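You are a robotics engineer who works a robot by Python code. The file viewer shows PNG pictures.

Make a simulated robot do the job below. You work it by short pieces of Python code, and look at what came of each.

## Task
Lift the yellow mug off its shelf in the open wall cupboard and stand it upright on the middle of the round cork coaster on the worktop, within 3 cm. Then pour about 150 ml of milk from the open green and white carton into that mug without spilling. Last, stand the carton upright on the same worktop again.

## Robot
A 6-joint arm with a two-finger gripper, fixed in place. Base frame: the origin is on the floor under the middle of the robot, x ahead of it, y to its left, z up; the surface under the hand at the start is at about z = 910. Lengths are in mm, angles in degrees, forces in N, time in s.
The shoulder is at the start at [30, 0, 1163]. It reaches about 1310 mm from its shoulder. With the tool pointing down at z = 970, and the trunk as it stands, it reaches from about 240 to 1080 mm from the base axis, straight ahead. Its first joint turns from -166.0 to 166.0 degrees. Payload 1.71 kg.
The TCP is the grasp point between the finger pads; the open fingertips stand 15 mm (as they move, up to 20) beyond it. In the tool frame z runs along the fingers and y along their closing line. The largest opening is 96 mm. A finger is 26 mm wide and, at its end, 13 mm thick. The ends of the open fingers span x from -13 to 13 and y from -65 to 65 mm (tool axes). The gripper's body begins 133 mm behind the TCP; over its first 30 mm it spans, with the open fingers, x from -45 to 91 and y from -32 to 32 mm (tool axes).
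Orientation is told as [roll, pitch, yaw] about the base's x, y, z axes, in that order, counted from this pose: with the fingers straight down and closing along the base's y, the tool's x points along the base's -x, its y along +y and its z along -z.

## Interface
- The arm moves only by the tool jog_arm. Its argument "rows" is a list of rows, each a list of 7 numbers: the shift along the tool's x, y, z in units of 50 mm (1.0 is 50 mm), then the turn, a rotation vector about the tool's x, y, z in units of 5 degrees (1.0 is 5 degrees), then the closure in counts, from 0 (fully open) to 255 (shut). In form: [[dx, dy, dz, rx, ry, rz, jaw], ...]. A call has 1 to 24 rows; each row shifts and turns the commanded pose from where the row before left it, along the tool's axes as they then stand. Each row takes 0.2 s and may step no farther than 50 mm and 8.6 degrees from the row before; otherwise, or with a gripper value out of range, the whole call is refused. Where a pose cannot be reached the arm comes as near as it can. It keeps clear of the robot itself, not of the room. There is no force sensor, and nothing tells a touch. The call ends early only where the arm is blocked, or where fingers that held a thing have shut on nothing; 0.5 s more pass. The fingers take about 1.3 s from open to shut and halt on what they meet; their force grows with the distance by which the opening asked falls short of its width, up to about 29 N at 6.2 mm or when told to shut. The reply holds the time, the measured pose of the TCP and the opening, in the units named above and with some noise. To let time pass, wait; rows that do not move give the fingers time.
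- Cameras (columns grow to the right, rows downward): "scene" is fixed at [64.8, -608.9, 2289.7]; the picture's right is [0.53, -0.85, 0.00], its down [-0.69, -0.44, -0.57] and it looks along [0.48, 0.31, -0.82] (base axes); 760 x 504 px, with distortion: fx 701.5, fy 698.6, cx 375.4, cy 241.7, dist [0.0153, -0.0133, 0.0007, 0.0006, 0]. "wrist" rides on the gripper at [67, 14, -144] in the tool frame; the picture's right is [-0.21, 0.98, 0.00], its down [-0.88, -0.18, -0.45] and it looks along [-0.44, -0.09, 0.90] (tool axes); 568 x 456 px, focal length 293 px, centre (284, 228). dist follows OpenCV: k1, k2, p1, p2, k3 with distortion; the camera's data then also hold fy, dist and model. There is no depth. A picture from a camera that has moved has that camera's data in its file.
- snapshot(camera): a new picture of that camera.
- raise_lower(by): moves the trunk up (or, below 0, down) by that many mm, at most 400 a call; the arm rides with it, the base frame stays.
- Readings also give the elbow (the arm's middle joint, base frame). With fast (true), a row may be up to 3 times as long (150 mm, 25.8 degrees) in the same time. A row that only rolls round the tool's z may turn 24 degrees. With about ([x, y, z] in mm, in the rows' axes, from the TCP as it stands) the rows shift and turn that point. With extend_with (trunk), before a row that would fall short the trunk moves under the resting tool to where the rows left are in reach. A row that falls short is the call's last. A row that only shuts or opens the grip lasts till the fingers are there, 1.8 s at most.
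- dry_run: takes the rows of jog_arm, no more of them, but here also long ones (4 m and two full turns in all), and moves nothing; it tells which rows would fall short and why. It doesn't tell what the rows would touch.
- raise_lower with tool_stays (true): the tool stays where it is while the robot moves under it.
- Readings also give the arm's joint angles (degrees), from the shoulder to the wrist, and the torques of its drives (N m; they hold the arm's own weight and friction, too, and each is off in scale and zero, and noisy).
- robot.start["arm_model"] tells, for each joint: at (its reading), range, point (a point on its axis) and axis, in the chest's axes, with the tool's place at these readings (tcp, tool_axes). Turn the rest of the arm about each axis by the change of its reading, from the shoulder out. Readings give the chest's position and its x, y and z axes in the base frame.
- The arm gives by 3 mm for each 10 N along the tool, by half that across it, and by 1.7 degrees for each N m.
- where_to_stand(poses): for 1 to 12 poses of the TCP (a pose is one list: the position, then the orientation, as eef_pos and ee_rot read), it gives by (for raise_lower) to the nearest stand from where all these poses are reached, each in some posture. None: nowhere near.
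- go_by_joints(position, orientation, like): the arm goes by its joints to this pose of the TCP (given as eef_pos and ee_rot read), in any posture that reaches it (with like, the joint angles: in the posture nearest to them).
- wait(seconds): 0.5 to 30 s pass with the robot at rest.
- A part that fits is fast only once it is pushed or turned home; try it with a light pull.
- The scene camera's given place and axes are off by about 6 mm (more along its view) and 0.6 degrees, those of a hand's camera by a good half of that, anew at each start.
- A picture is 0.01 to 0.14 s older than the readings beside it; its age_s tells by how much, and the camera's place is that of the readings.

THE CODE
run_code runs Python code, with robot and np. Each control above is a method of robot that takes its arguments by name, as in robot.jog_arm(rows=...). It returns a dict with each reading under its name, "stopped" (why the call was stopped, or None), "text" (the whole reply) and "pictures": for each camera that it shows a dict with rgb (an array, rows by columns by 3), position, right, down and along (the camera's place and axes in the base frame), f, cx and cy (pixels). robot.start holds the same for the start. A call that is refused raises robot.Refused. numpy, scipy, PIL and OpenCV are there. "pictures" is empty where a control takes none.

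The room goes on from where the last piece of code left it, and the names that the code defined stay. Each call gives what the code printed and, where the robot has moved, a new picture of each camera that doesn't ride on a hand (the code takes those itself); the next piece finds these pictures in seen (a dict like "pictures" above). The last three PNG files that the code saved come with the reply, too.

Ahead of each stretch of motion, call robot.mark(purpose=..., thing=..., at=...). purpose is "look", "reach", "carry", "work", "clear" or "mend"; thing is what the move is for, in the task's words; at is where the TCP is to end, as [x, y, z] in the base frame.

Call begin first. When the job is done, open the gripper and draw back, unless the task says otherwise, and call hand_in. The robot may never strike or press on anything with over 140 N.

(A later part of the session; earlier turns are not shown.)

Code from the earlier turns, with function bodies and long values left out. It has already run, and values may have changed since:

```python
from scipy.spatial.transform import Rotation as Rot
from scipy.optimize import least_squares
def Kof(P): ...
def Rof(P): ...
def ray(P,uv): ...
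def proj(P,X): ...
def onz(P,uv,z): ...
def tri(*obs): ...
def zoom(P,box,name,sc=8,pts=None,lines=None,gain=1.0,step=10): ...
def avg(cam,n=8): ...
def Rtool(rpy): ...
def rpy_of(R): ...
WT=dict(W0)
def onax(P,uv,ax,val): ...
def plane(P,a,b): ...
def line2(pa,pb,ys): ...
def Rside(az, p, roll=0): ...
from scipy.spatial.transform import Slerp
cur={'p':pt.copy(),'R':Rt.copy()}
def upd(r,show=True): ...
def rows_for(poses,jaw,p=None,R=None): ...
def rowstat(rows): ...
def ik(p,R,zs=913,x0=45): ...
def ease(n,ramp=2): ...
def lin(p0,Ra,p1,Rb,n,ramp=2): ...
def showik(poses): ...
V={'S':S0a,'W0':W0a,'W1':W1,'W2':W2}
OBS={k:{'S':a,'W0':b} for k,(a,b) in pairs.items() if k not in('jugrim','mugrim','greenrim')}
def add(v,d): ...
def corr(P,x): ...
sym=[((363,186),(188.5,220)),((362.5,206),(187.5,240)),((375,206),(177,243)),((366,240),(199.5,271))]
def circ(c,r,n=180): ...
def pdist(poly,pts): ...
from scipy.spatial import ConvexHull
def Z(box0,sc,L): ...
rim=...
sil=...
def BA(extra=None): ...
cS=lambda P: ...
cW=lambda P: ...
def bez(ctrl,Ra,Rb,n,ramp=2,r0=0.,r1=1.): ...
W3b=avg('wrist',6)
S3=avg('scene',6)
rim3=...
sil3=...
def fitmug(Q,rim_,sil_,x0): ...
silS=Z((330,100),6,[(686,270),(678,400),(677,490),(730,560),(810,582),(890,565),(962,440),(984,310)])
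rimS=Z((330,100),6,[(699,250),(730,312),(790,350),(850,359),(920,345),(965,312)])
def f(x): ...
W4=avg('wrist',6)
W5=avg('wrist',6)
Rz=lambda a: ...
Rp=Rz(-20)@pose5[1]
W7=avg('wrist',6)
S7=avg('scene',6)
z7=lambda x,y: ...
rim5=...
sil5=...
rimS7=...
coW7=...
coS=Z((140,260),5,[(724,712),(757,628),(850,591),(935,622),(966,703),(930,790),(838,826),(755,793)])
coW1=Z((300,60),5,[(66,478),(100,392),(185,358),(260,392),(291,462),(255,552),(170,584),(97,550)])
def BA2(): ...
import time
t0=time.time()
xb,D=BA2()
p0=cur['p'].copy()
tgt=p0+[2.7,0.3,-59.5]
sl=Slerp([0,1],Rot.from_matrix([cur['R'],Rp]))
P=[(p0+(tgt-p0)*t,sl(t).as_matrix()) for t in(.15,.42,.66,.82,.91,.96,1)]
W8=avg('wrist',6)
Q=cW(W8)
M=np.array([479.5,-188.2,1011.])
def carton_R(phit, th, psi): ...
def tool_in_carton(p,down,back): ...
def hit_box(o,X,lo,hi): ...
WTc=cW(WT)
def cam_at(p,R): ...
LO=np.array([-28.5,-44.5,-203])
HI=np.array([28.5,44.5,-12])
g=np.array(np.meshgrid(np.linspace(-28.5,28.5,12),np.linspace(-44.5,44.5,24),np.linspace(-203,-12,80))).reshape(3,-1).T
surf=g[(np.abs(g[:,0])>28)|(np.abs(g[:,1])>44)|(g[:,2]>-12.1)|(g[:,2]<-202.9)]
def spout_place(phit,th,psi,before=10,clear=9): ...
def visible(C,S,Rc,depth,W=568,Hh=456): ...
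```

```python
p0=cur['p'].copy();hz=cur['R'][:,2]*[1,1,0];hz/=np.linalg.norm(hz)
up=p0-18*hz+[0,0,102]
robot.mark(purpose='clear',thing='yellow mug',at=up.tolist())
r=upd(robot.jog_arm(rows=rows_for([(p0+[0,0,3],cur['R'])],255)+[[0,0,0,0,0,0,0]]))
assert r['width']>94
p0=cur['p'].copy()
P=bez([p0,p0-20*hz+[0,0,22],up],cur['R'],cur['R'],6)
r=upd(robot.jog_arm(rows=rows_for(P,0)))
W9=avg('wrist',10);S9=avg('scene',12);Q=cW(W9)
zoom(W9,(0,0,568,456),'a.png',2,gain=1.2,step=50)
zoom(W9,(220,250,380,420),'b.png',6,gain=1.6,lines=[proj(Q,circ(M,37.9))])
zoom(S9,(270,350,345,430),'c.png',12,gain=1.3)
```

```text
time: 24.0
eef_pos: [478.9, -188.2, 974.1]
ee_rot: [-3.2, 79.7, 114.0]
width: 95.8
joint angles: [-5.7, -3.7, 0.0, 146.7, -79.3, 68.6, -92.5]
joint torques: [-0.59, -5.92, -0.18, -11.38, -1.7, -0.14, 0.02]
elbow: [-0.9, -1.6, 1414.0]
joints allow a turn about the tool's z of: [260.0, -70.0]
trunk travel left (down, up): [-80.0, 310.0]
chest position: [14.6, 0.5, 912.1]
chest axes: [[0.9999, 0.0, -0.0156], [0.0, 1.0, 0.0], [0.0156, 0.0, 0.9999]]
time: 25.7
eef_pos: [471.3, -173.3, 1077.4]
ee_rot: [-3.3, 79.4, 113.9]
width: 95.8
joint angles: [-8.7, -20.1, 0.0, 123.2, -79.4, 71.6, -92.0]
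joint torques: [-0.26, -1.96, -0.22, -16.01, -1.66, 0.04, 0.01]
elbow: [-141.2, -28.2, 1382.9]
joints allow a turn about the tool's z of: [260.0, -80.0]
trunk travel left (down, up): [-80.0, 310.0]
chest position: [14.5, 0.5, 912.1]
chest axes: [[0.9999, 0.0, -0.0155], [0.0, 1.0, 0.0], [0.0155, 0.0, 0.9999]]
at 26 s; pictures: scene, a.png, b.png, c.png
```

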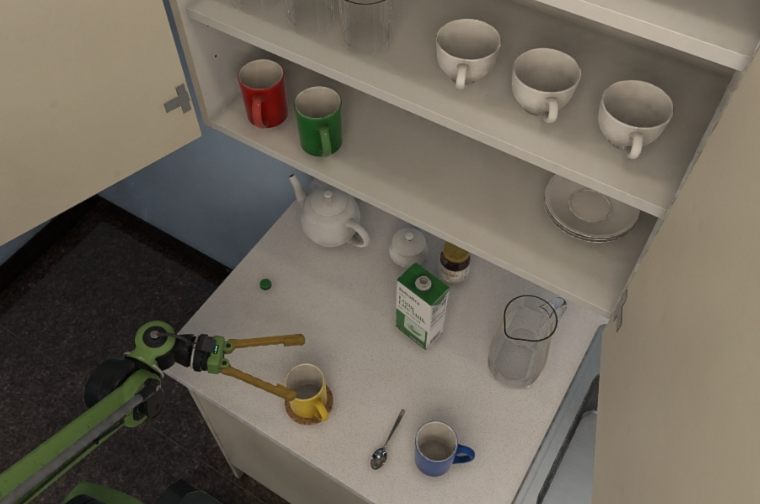

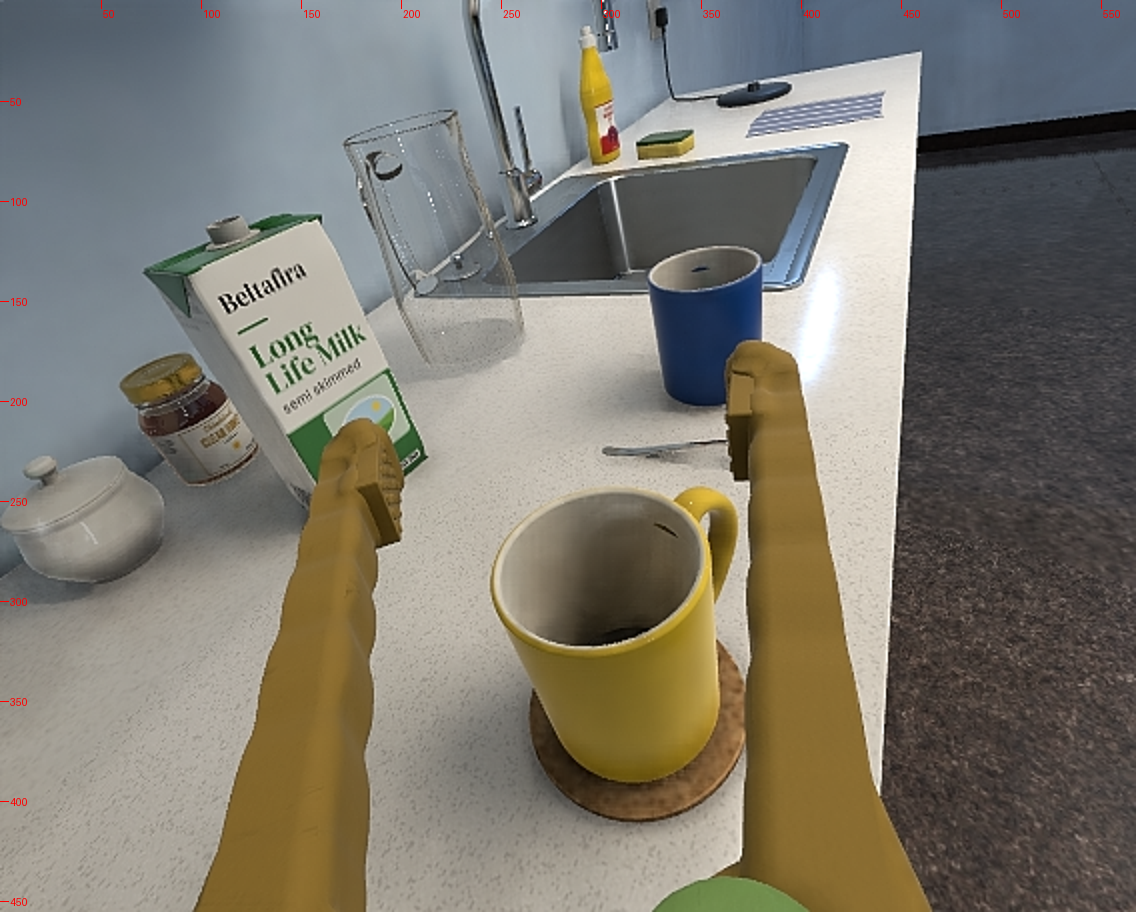

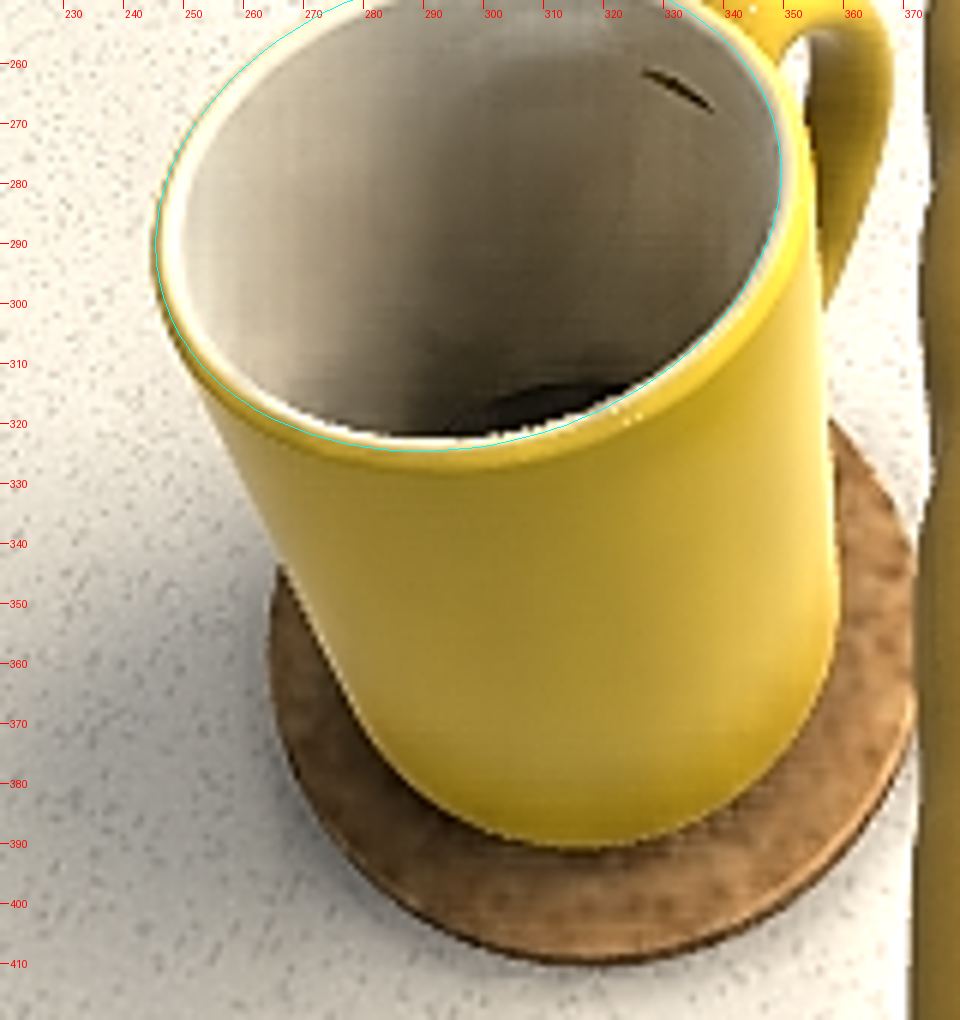

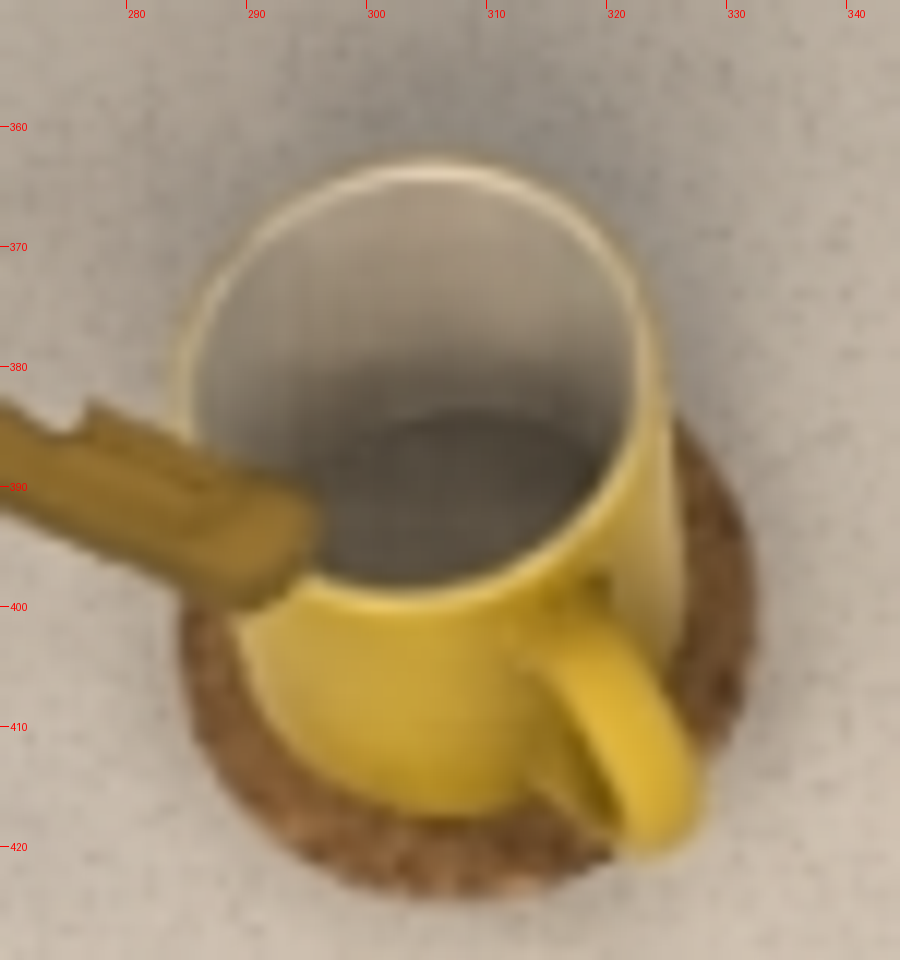

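```python
Q9=cW(W9);QS=cS(S9)
rimS9=Z((270,350),12,[(186,400),(205,300),(275,217),(350,183),(430,172),(520,190),(595,240),(642,340),(625,450),(570,530),(490,583),(400,602),(320,590)])
o=least_squares(lambda x:pdist(proj(QS,circ([x[0],x[1],M[2]],x[2])),rimS9),[479,-188,37]);print('scene rim',o.x,o.fun.round(1));MS=np.array([*o.x[:2],M[2]])
botS=Z((270,350),12,[(345,440),(400,420),(470,410),(540,422),(595,452)])
botW=Z((220,250),6,[(478,408),(510,394),(560,384),(600,383),(625,386)])
for ri in(33,34,35,36):
    a=least_squares(lambda x:pdist(proj(QS,circ(MS-[0,0,x[0]],ri)),botS),[88]);b=least_squares(lambda x:pdist(proj(Q9,circ(M-[0,0,x[0]],ri)),botW),[88])
    print(ri,a.x,a.fun.round(1),b.x,b.fun.round(1))
zoom(W9,(238,235,362,335),'a.png',9,gain=1.3)
zoom(W9,(238,235,362,335),'b.png',9,gain=1.3,lines=[proj(Q9,circ(M-[0,0,2],35.5)),proj(Q9,circ(M-[0,0,2],39.4))])
```

```text
scene rim [ 477.02 -188.6    37.52] [-0.4  0.1  0.2 -0.  -0.1 -0.   0.2  0.1 -0.3 -0.2  0.   0.2  0.3]
33 [84.55] [ 0.3 -0.2 -0.3 -0.   0.3] [87.47] [-0.2 -0.  -0.   0.1  0.1]
34 [87.05] [ 0.3 -0.2 -0.2 -0.1  0.1] [88.87] [-0.2  0.  -0.   0.1  0.1]
35 [89.54] [ 0.4 -0.1 -0.2 -0.1 -0. ] [90.27] [-0.1  0.1  0.   0.   0. ]
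36 [92.02] [ 0.4 -0.  -0.1 -0.1 -0.1] [91.67] [-0.1  0.1  0.   0.  -0. ]
at 26 s; pictures: a.png, b.png
```

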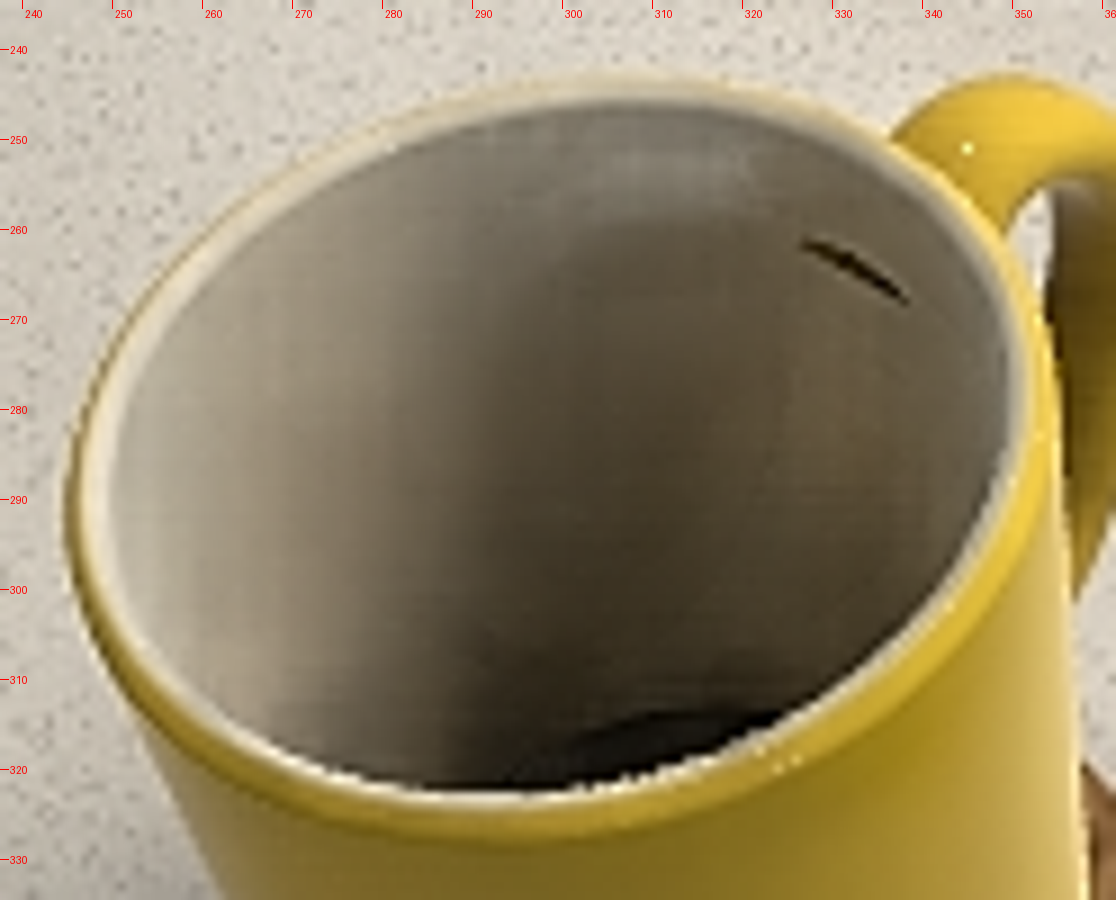

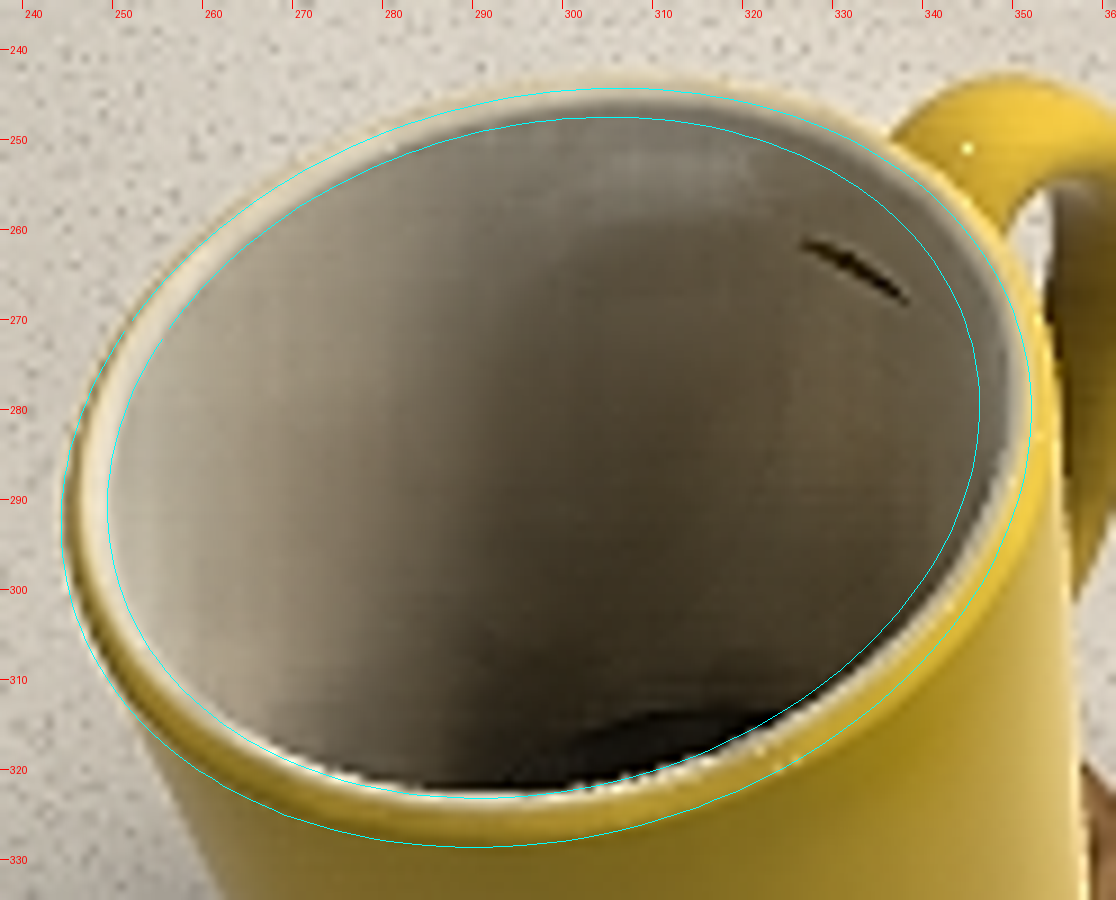

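```python
M=np.array([478.3,-188.9,1011.])
CS=np.array([744.5,-298.3,1112.]); AZ=-101.
wdir=-Rz(AZ)[:,0]
Rc_g=Rside(AZ,15); GC=CS+2*wdir-[0,0,65]
preC=GC-88*Rc_g[:,2]
P=bez([cur['p'],[620,-165,1082],GC-135*Rc_g[:,2],preC],cur['R'],Rc_g,12,r1=.9)
showik(P);rows=rows_for(P,0);print(rowstat(rows))
d=robot.dry_run(rows=rows+rows_for([(GC,Rc_g)],0,preC,Rc_g));print(d['text']);assert 'every row is in reach' in d['text']
robot.mark(purpose='reach',thing='green and white carton',at=GC.tolist())
r=upd(robot.jog_arm(rows=rows))
W10=avg('wrist',6);S10=avg('scene',12);Q=cW(W10)
def boxlines(C,S,Rc):
    c=lambda i,j,k:S+Rc@np.array([(LO,HI)[i][0],(LO,HI)[j][1],(LO,HI)[k][2]])
    L=[[c(0,0,k),c(1,0,k),c(1,1,k),c(0,1,k),c(0,0,k)] for k in(0,1)]+[[c(i,j,0),c(i,j,1)] for i in(0,1) for j in(0,1)]+[S+circ([0,0,0],10,30)@Rc.T]
    return [proj(C,l) for l in L]
zoom(W10,(0,0,568,456),'a.png',2,gain=1.2,step=50,lines=boxlines(Q,CS,Rz(AZ-90)))
zoom(W10,(200,90,360,380),'b.png',4,gain=1.3)
```

```text
[ 482. -173. 1078.] [ -9. -17. 125. -79.  73. -93.] [ 374.   50. 1125.]
[ 502. -172. 1078.] [ -9. -12. 126. -79.  76. -92.] [ 405.   56. 1127.]
[ 533. -171. 1079.] [ -9.  -6. 127. -78.  80. -91.] [ 453.   63. 1130.]
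[ 564. -170. 1080.] [ -9.  -1. 127. -78.  84. -91.] [ 502.   69. 1132.]
[ 594. -170. 1080.] [ -8.   5. 127. -77.  88. -90.] [ 550.   72. 1135.]
[ 625. -170. 1080.] [ -8.  10. 125. -77.  91. -89.] [ 599.   74. 1137.]
[ 656. -172. 1080.] [ -7.  14. 124. -76.  95. -88.] [ 648.   73. 1139.]
[ 687. -175. 1080.] [ -6.  19. 122. -76.  98. -88.] [ 697.   70. 1141.]
[ 717. -180. 1079.] [ -5.  24. 120. -75. 101. -87.] [ 746.   63. 1142.]
[ 746. -189. 1076.] [ -4.  29. 117. -75. 104. -86.] [ 792.   50. 1141.]
[ 760. -203. 1072.] [ -3.  30. 117. -75. 103. -86.] [ 807.   36. 1138.]
[ 761. -213. 1070.] [ -2.  30. 117. -75. 103. -87.] [ 808.   26. 1135.]
(12, np.float64(30.807517092674647), np.float64(4.263403833586073))
every row is in reach
time: 28.5
eef_pos: [760.9, -211.9, 1071.2]
ee_rot: [-1.2, 75.5, 78.1]
width: 95.8
joint angles: [-2.1, 29.2, 0.0, 115.8, -75.0, 102.3, -85.5]
joint torques: [0.57, -23.71, -0.11, -16.16, -1.66, 0.04, -0.11]
elbow: [274.9, 11.2, 1348.6]
joints allow a turn about the tool's z of: [250.0, -80.0]
trunk travel left (down, up): [-80.0, 310.0]
chest position: [14.7, 0.5, 912.1]
chest axes: [[0.9999, 0.0, -0.0157], [0.0, 1.0, -0.0001], [0.0157, 0.0001, 0.9999]]
at 28 s; pictures: scene, a.png, b.png
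```

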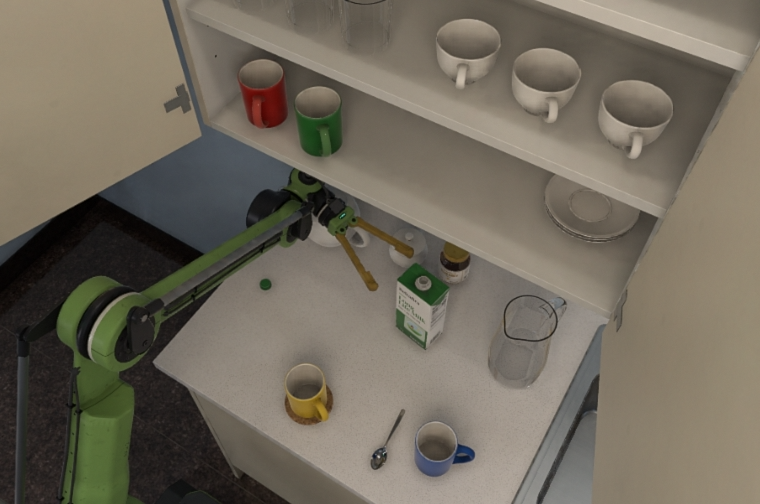

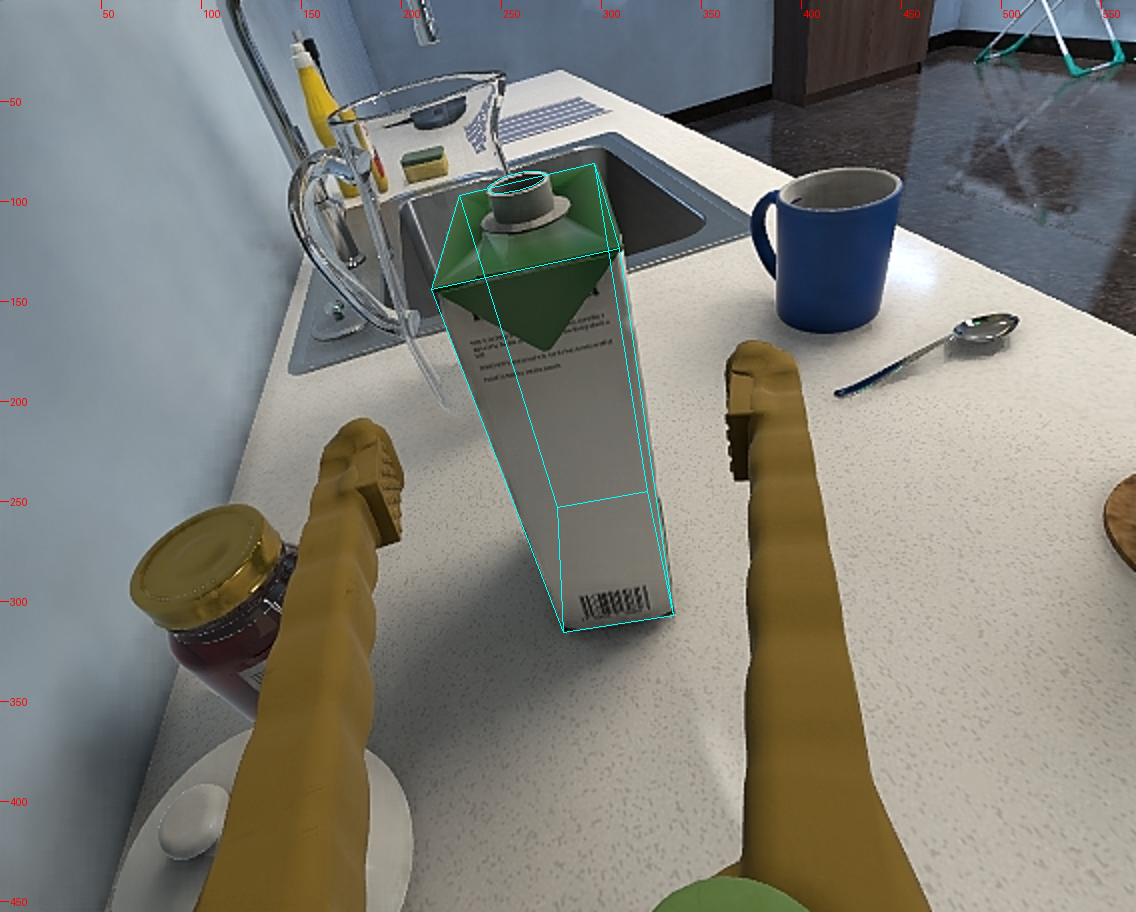

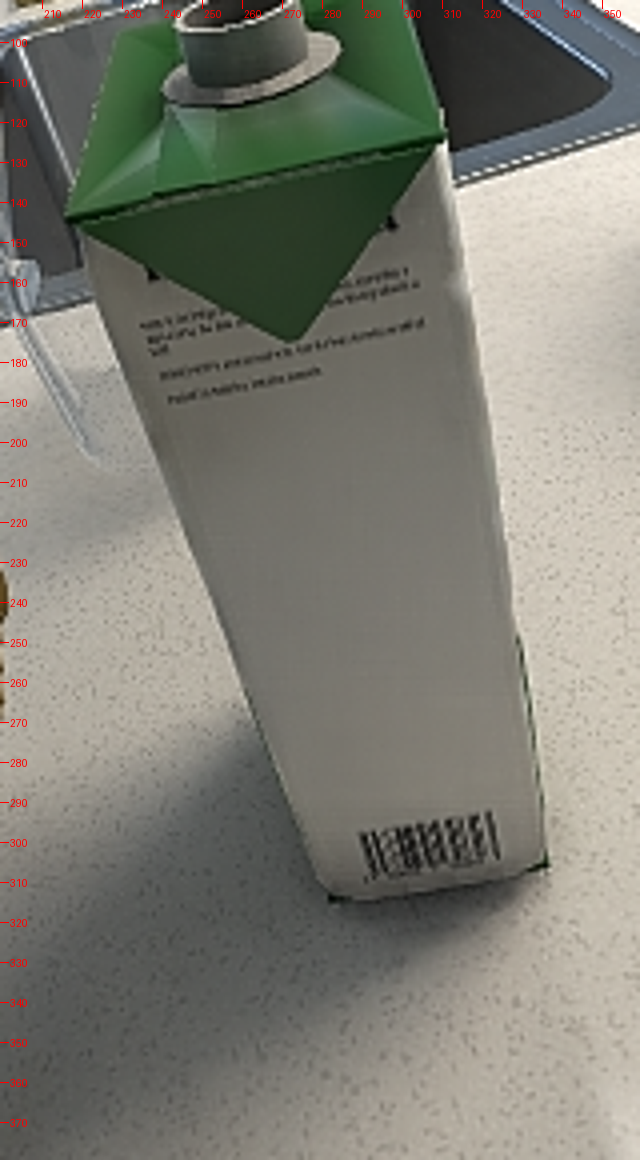

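```python
P=lin(cur['p'],cur['R'],GC,Rc_g,7)
r=upd(robot.jog_arm(rows=rows_for(P,0)))
W11=avg('wrist',4);Q=cW(W11)
zoom(W11,(0,0,568,456),'a.png',2,gain=1.2,step=50,lines=boxlines(Q,CS,Rz(AZ-90)))
print(cur['R'].T@(GC-cur['p']))
x=robot.snapshot(camera='wrist');print(x.keys())
```

```text
time: 30.1
eef_pos: [742.4, -296.4, 1045.7]
ee_rot: [0.3, 75.2, 79.5]
width: 95.8
joint angles: [4.4, 29.1, 0.0, 119.3, -74.9, 96.1, -87.6]
joint torques: [-1.07, -23.92, -0.19, -16.27, -1.56, 0.02, -0.09]
elbow: [271.3, -20.7, 1350.3]
joints allow a turn about the tool's z of: [260.0, -80.0]
trunk travel left (down, up): [-80.0, 310.0]
chest position: [14.8, 0.4, 912.1]
chest axes: [[0.9999, 0.0, -0.0158], [0.0, 1.0, 0.0001], [0.0158, -0.0001, 0.9999]]
[ 1.13 -2.42 -0.84]
dict_keys(['stopped', 'text', 'taken', 'pictures'])
at 30 s; pictures: scene, a.png
```

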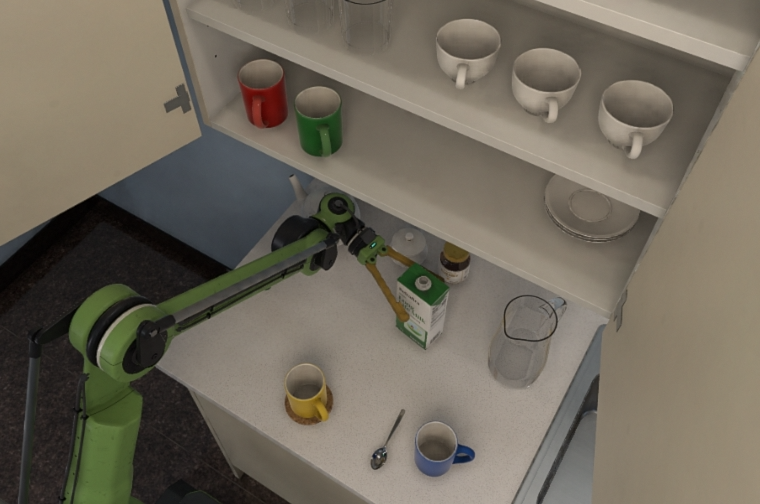

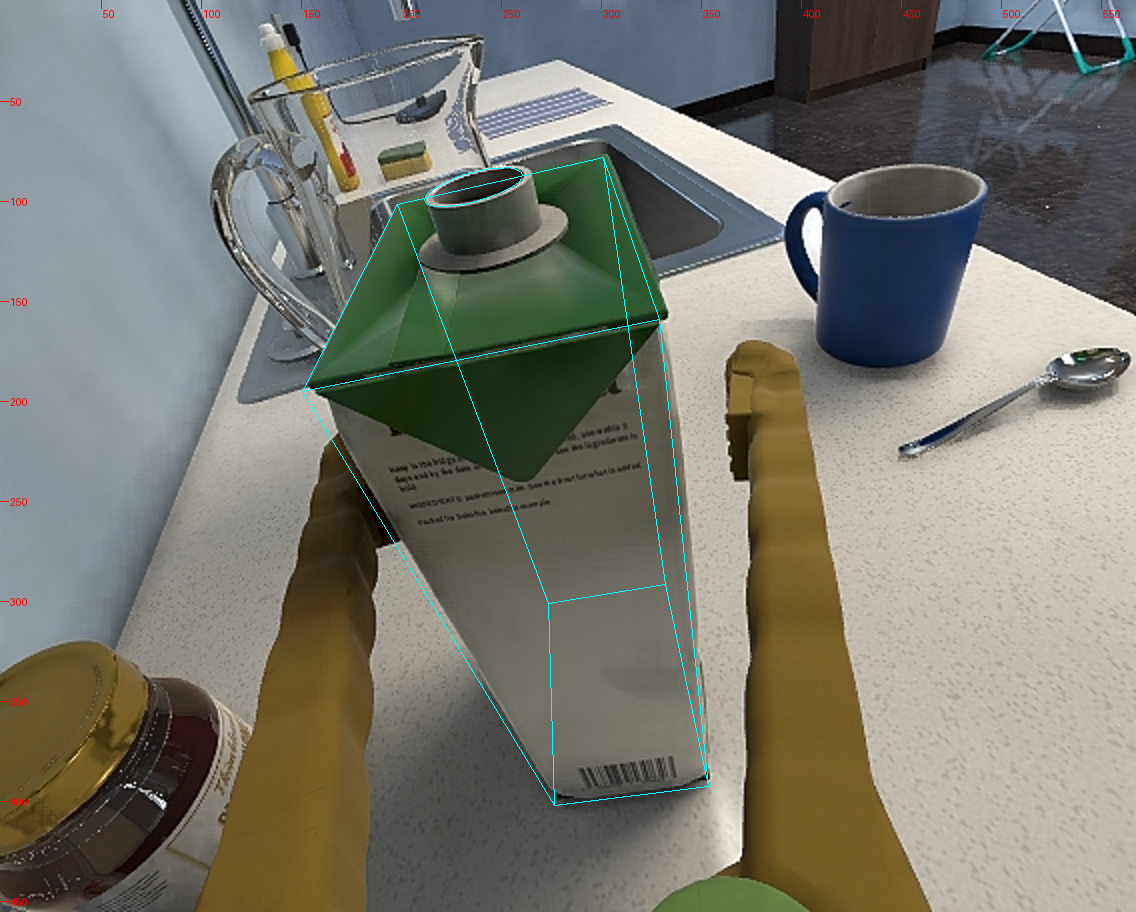

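```python
rows=[[0.02,-0.02,0.04,0,0,0,30],[0.02,-0.02,0.03,0,0,0,60],[0,0,0,0,0,0,255]]
r=upd(robot.jog_arm(rows=rows))
W12=avg('wrist',6);Q=cW(W12);pose12=(cur['p'].copy(),cur['R'].copy())
zoom(W12,(0,0,568,456),'a.png',2,gain=1.2,step=50,lines=boxlines(Q,CS,Rz(AZ-90)))
print(cur['R'].T@(GC-cur['p']))
```

```text
time: 31.5
eef_pos: [746.4, -300.3, 1048.0]
ee_rot: [-0.3, 74.7, 78.8]
width: 67.2
joint angles: [4.7, 29.0, 0.0, 118.9, -74.5, 95.7, -87.4]
joint torques: [0.78, -23.38, -0.11, -15.72, -1.4, -0.14, -0.09]
elbow: [272.8, -19.0, 1349.8]
joints allow a turn about the tool's z of: [260.0, -80.0]
trunk travel left (down, up): [-80.0, 310.0]
chest position: [14.7, 0.6, 912.1]
chest axes: [[0.9999, 0.0, -0.0157], [0.0, 1.0, -0.0001], [0.0157, 0.0001, 0.9999]]
[-1.91  2.24 -3.21]
at 32 s; pictures: scene, a.png
```

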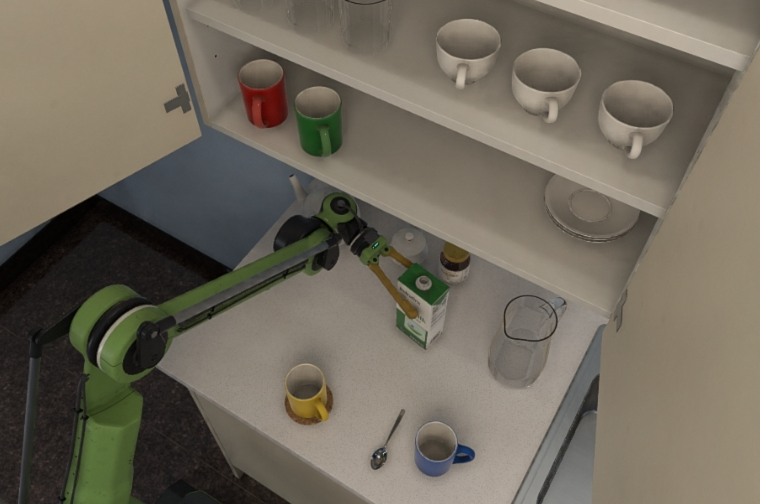

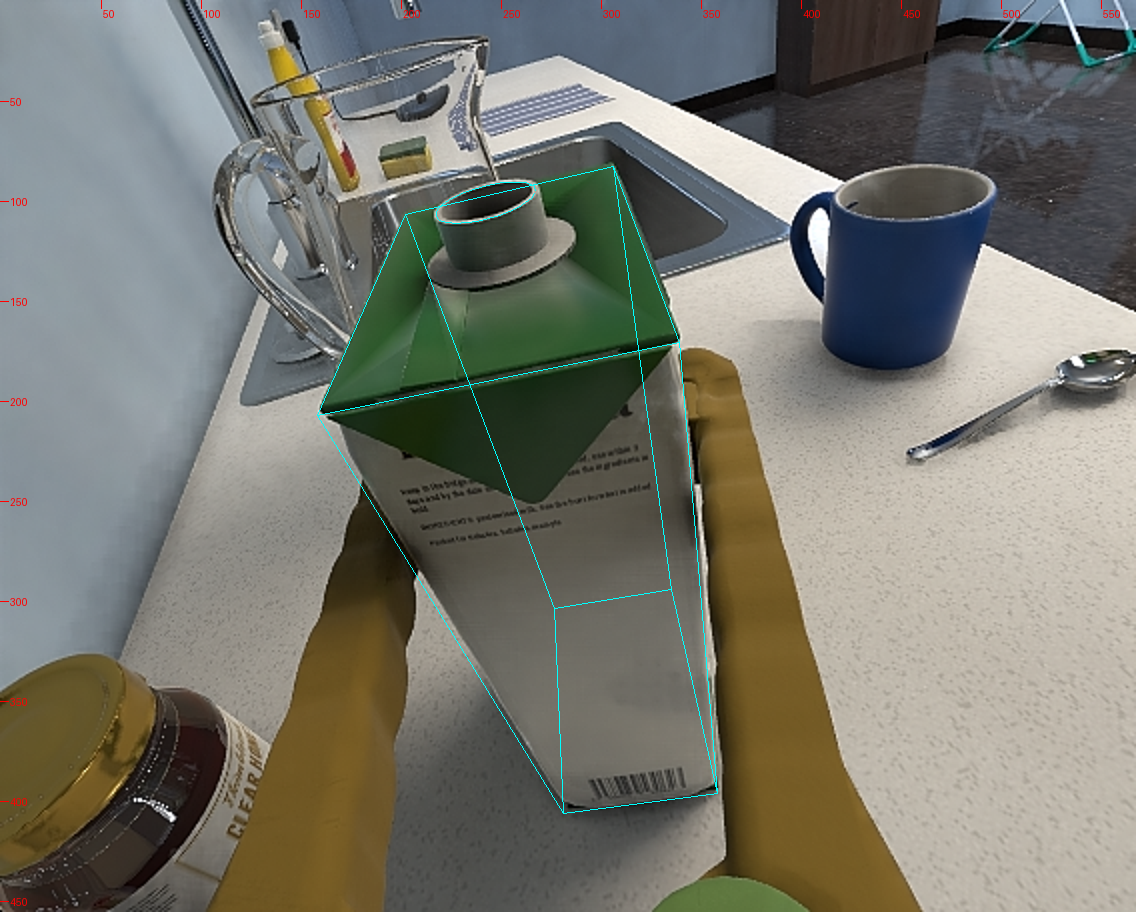

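```python
robot.mark(purpose='carry',thing='green and white carton',at=[535,-168,1045])
p0=cur['p'].copy()
P=bez([p0,p0+[0,0,30],p0+[-18,12,42]],cur['R'],cur['R'],6)
r=upd(robot.jog_arm(rows=rows_for(P,255)))
W13=avg('wrist',6)
zoom(W13,(0,0,568,456),'a.png',2,gain=1.2,step=50,lines=boxlines(cW(W12),CS,Rz(AZ-90)))
```

```text
time: 33.0
eef_pos: [727.2, -289.3, 1089.8]
ee_rot: [-0.3, 74.9, 78.8]
width: 67.2
joint angles: [3.9, 24.9, 0.0, 115.4, -74.5, 96.4, -87.2]
joint torques: [-0.32, -22.47, -0.09, -18.67, -3.12, 0.2, -0.03]
elbow: [240.7, -13.2, 1363.5]
joints allow a turn about the tool's z of: [260.0, -80.0]
trunk travel left (down, up): [-80.0, 310.0]
chest position: [14.9, 0.4, 912.1]
chest axes: [[0.9999, 0.0, -0.0159], [0.0, 1.0, 0.0001], [0.0159, -0.0001, 0.9999]]
at 33 s; pictures: scene, a.png
```

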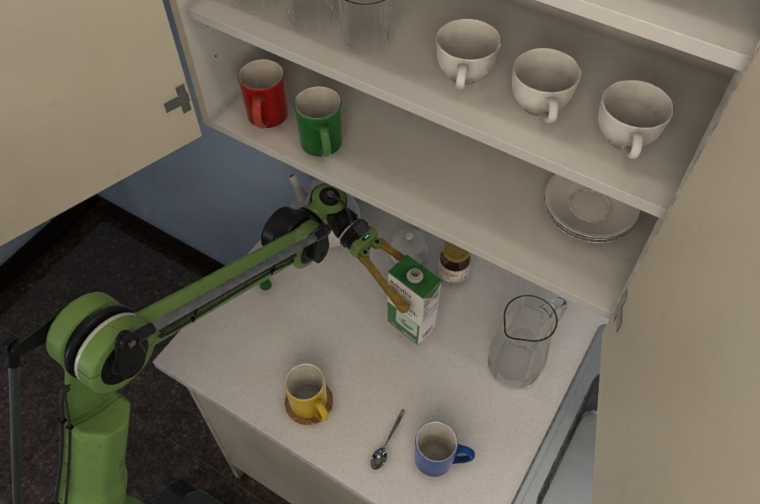

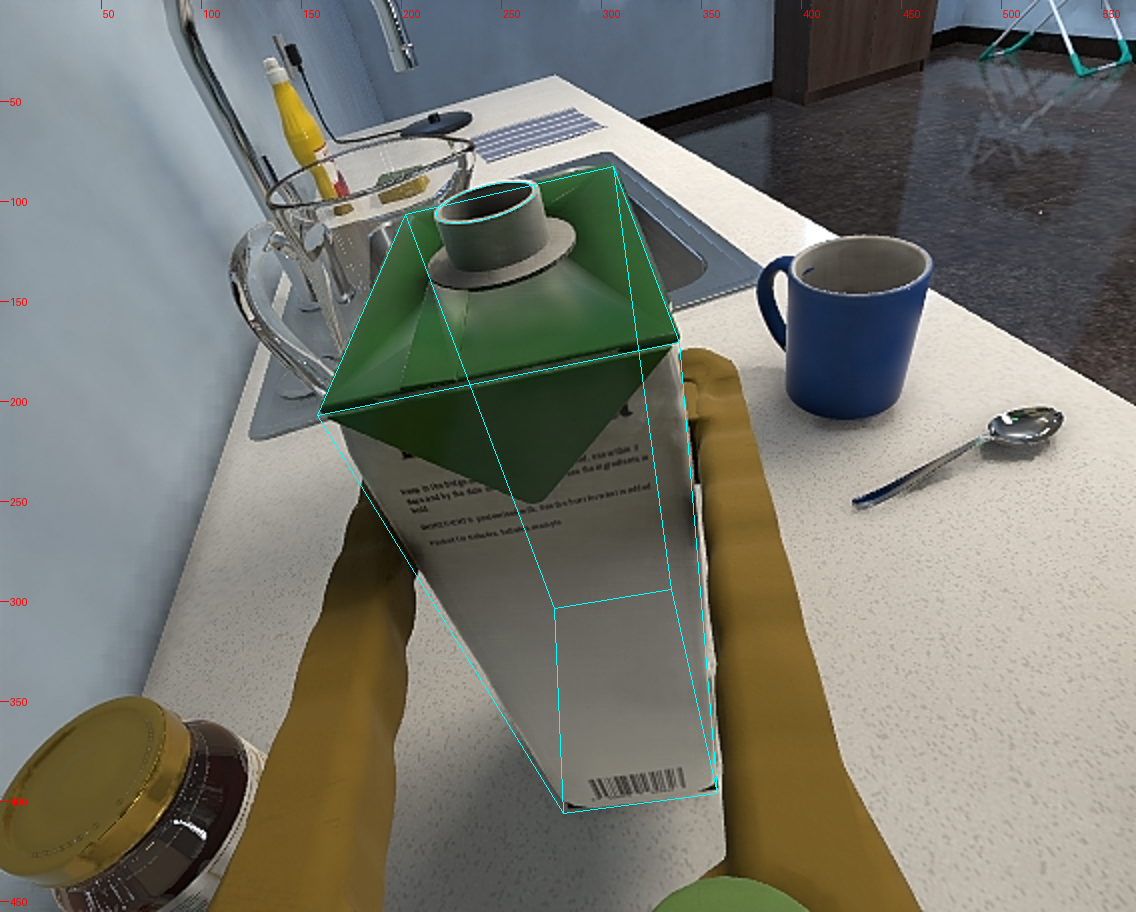

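```python
Rc0=Rz(AZ-90); CS0=CS+np.array([-0.3,0,0.3])
tp=Rc0.T@(pose12[0]-CS0); tR=Rc0.T@pose12[1]
print(tp)
PHI=190.
def tool_of(S,Rc): return S+Rc@tp, Rc@tR
def carton_of(p,R):
    Rc=R@tR.T; return p-Rc@tp,Rc
def clearance(S,Rc):
    X=S+surf@Rc.T; rad=np.hypot(*(X-M)[:,:2].T)
    return np.hypot(np.maximum(rad-40,0),np.maximum(X[:,2]-M[2],0)).min(),X[:,2].min()-909
def state():
    S,Rc=carton_of(cur['p'],cur['R']);a=Rc[:,2];th=np.degrees(np.arccos(a[2]))
    dn=np.array([0,0,-1.])+a[2]*a;dn/=max(np.linalg.norm(dn),1e-6);lip=S+9*dn
    return th,Rz(PHI).T@(lip-M),clearance(S,Rc)
S_a,Rc_a=carton_of(cur['p'],cur['R'])
S_b,Rc_b,h=spout_place(PHI,65,0,before=11,clear=14)
n=17;ts=ease(n,3)
B=bez([S_a,S_a+[-120,70,0],S_b+[55,5,55],S_b],np.eye(3),np.eye(3),n,3)
P=[]
for t,(S,_) in zip(ts,B):
    th=65*t**1.6; Rc=carton_R(169+(PHI-169)*t,th,0);P.append(tool_of(S,Rc));print(round(th),S.round(),np.round(clearance(S,Rc)),ik(*P[-1])[0].round(),ik(*P[-1])[1].round())
rows=rows_for(P,255);print(rowstat(rows))
more=[tool_of(*spout_place(PHI,th,0,before=11)[:2]) for th in(75,85,95,105)]
print(robot.dry_run(rows=rows_for(P+more,255))['text']);showik(more)
```

```text
[ -2.54   1.54 -64.3 ]
0 [ 721. -285. 1154.] [188.  42.] [  4.  25. 117. -75.  96. -88.] [ 767.  -48. 1156.]
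1 [ 712. -280. 1154.] [179.  42.] [  3.  24. 117. -75.  96. -88.] [ 756.  -42. 1156.]
2 [ 699. -272. 1154.] [167.  41.] [  3.  22. 118. -75.  95. -87.] [ 738.  -34. 1156.]
4 [ 682. -262. 1153.] [153.  39.] [  2.  20. 120. -75.  94. -85.] [ 715.  -23. 1155.]
7 [ 665. -252. 1151.] [140.  37.] [  1.  17. 121. -75.  93. -82.] [ 691.  -12. 1154.]
11 [ 648. -242. 1149.] [128.  36.] [  0.  15. 122. -75.  91. -79.] [ 668.   -2. 1152.]
15 [ 631. -233. 1147.] [116.  34.] [ -1.  13. 123. -75.  90. -75.] [ 644.    8. 1149.]
19 [ 614. -223. 1143.] [105.  33.] [ -2.  11. 124. -76.  88. -71.] [ 620.   18. 1146.]
24 [ 597. -215. 1138.] [95. 32.] [ -3.   9. 125. -76.  86. -66.] [ 597.   27. 1141.]
29 [ 580. -206. 1132.] [84. 32.] [ -4.   7. 126. -77.  84. -61.] [ 573.   35. 1135.]
35 [ 563. -199. 1124.] [72. 33.] [ -5.   5. 128. -77.  83. -56.] [ 550.   42. 1127.]
41 [ 546. -193. 1115.] [61. 34.] [ -6.   3. 129. -78.  81. -50.] [ 526.   48. 1118.]
47 [ 530. -189. 1105.] [48. 37.] [ -6.   2. 131. -80.  79. -43.] [ 504.   51. 1108.]
54 [ 515. -186. 1092.] [35. 42.] [ -7.   0. 133. -81.  77. -37.] [ 482.   53. 1095.]
60 [ 504. -186. 1083.] [26. 46.] [ -7.  -0. 135. -82.  75. -32.] [ 465.   53. 1085.]
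63 [ 496. -186. 1076.] [19. 50.] [ -7.  -1. 136. -83.  74. -28.] [ 455.   52. 1079.]
65 [ 493. -186. 1072.] [16. 52.] [ -7.  -1. 137. -83.  73. -26.] [ 450.   51. 1075.]
(17, np.float64(17.497708822309214), np.float64(6.935796692279823))
every row is in reach
[ 554. -177. 1044.] [ -7.   1. 140. -86.  72. -16.] [ 448.   51. 1061.]
[ 553. -177. 1048.] [ -7.   1. 141. -89.  72.  -5.] [ 446.   51. 1054.]
[ 551. -178. 1055.] [ -7.   2. 142. -91.  72.   5.] [ 444.   50. 1049.]
[ 548. -178. 1064.] [ -7.   2. 142. -94.  72.  16.] [ 442.   50. 1046.]
at 33 s; pictures: scene
```

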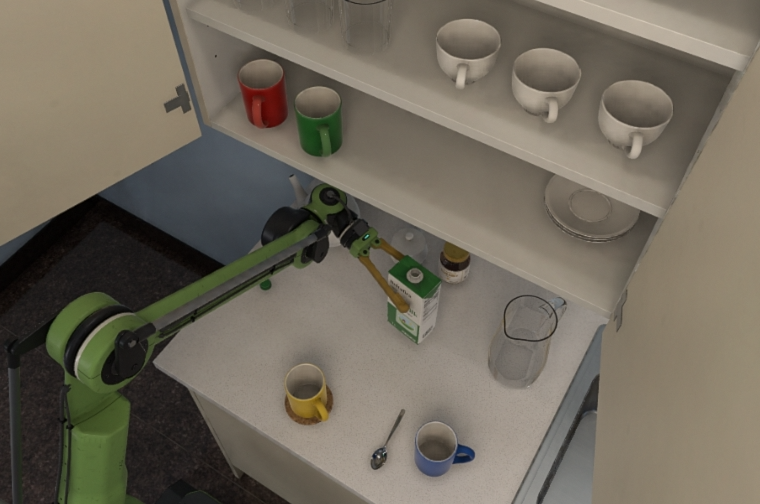

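```python
n=24;ts=ease(n,6)
B=bez([S_a,S_a+[-120,70,0],S_b+[55,5,55],S_b],np.eye(3),np.eye(3),n,6)
P=[tool_of(S,carton_R(169+(PHI-169)*t,65*t**1.6,0)) for t,(S,_) in zip(ts,B)]
rows=rows_for(P,255);print(rowstat(rows))
robot.mark(purpose='carry',thing='green and white carton',at=P[-1][0].tolist())
r=upd(robot.jog_arm(rows=rows));print(r['pictures'].keys())
cmd=P[-1]
print(state(),cur['p']-cmd[0])
W14=avg('wrist',6);S14=avg('scene',12);Q=cW(W14)
zoom(W14,(0,0,568,456),'a.png',2,gain=1.2,step=50,lines=boxlines(cW(W12),CS,Rz(AZ-90))+[proj(Q,circ(M,38))])
QS=cS(S14)
zoom(S14,(265,325,365,430),'b.png',9,gain=1.3,lines=[proj(QS,circ(MS-[0,0,54],36))])
```

```text
(24, np.float64(13.281101665699227), np.float64(5.206848503069481))
time: 38.1
eef_pos: [552.3, -174.5, 1046.4]
ee_rot: [-83.1, 24.3, 26.6]
width: 67.2
joint angles: [-7.6, -1.5, 0.0, 135.7, -83.8, 74.0, -25.4]
joint torques: [0.81, -9.26, -0.17, -15.31, -3.01, 0.03, 0.32]
elbow: [15.5, -4.1, 1411.0]
joints allow a turn about the tool's z of: [190.0, -140.0]
trunk travel left (down, up): [-80.0, 310.0]
chest position: [14.9, 0.6, 912.1]
chest axes: [[0.9999, 0.0, -0.0159], [0.0, 1.0, -0.0001], [0.0159, 0.0001, 0.9999]]
dict_keys([])
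(np.float64(64.71816492511915), array([-12.31,  -3.12,  52.42]), (np.float64(16.102942917694076), np.float64(50.025274433742425))) [ 0.71  3.04 -0.98]
at 38 s; pictures: scene, a.png, b.png
```

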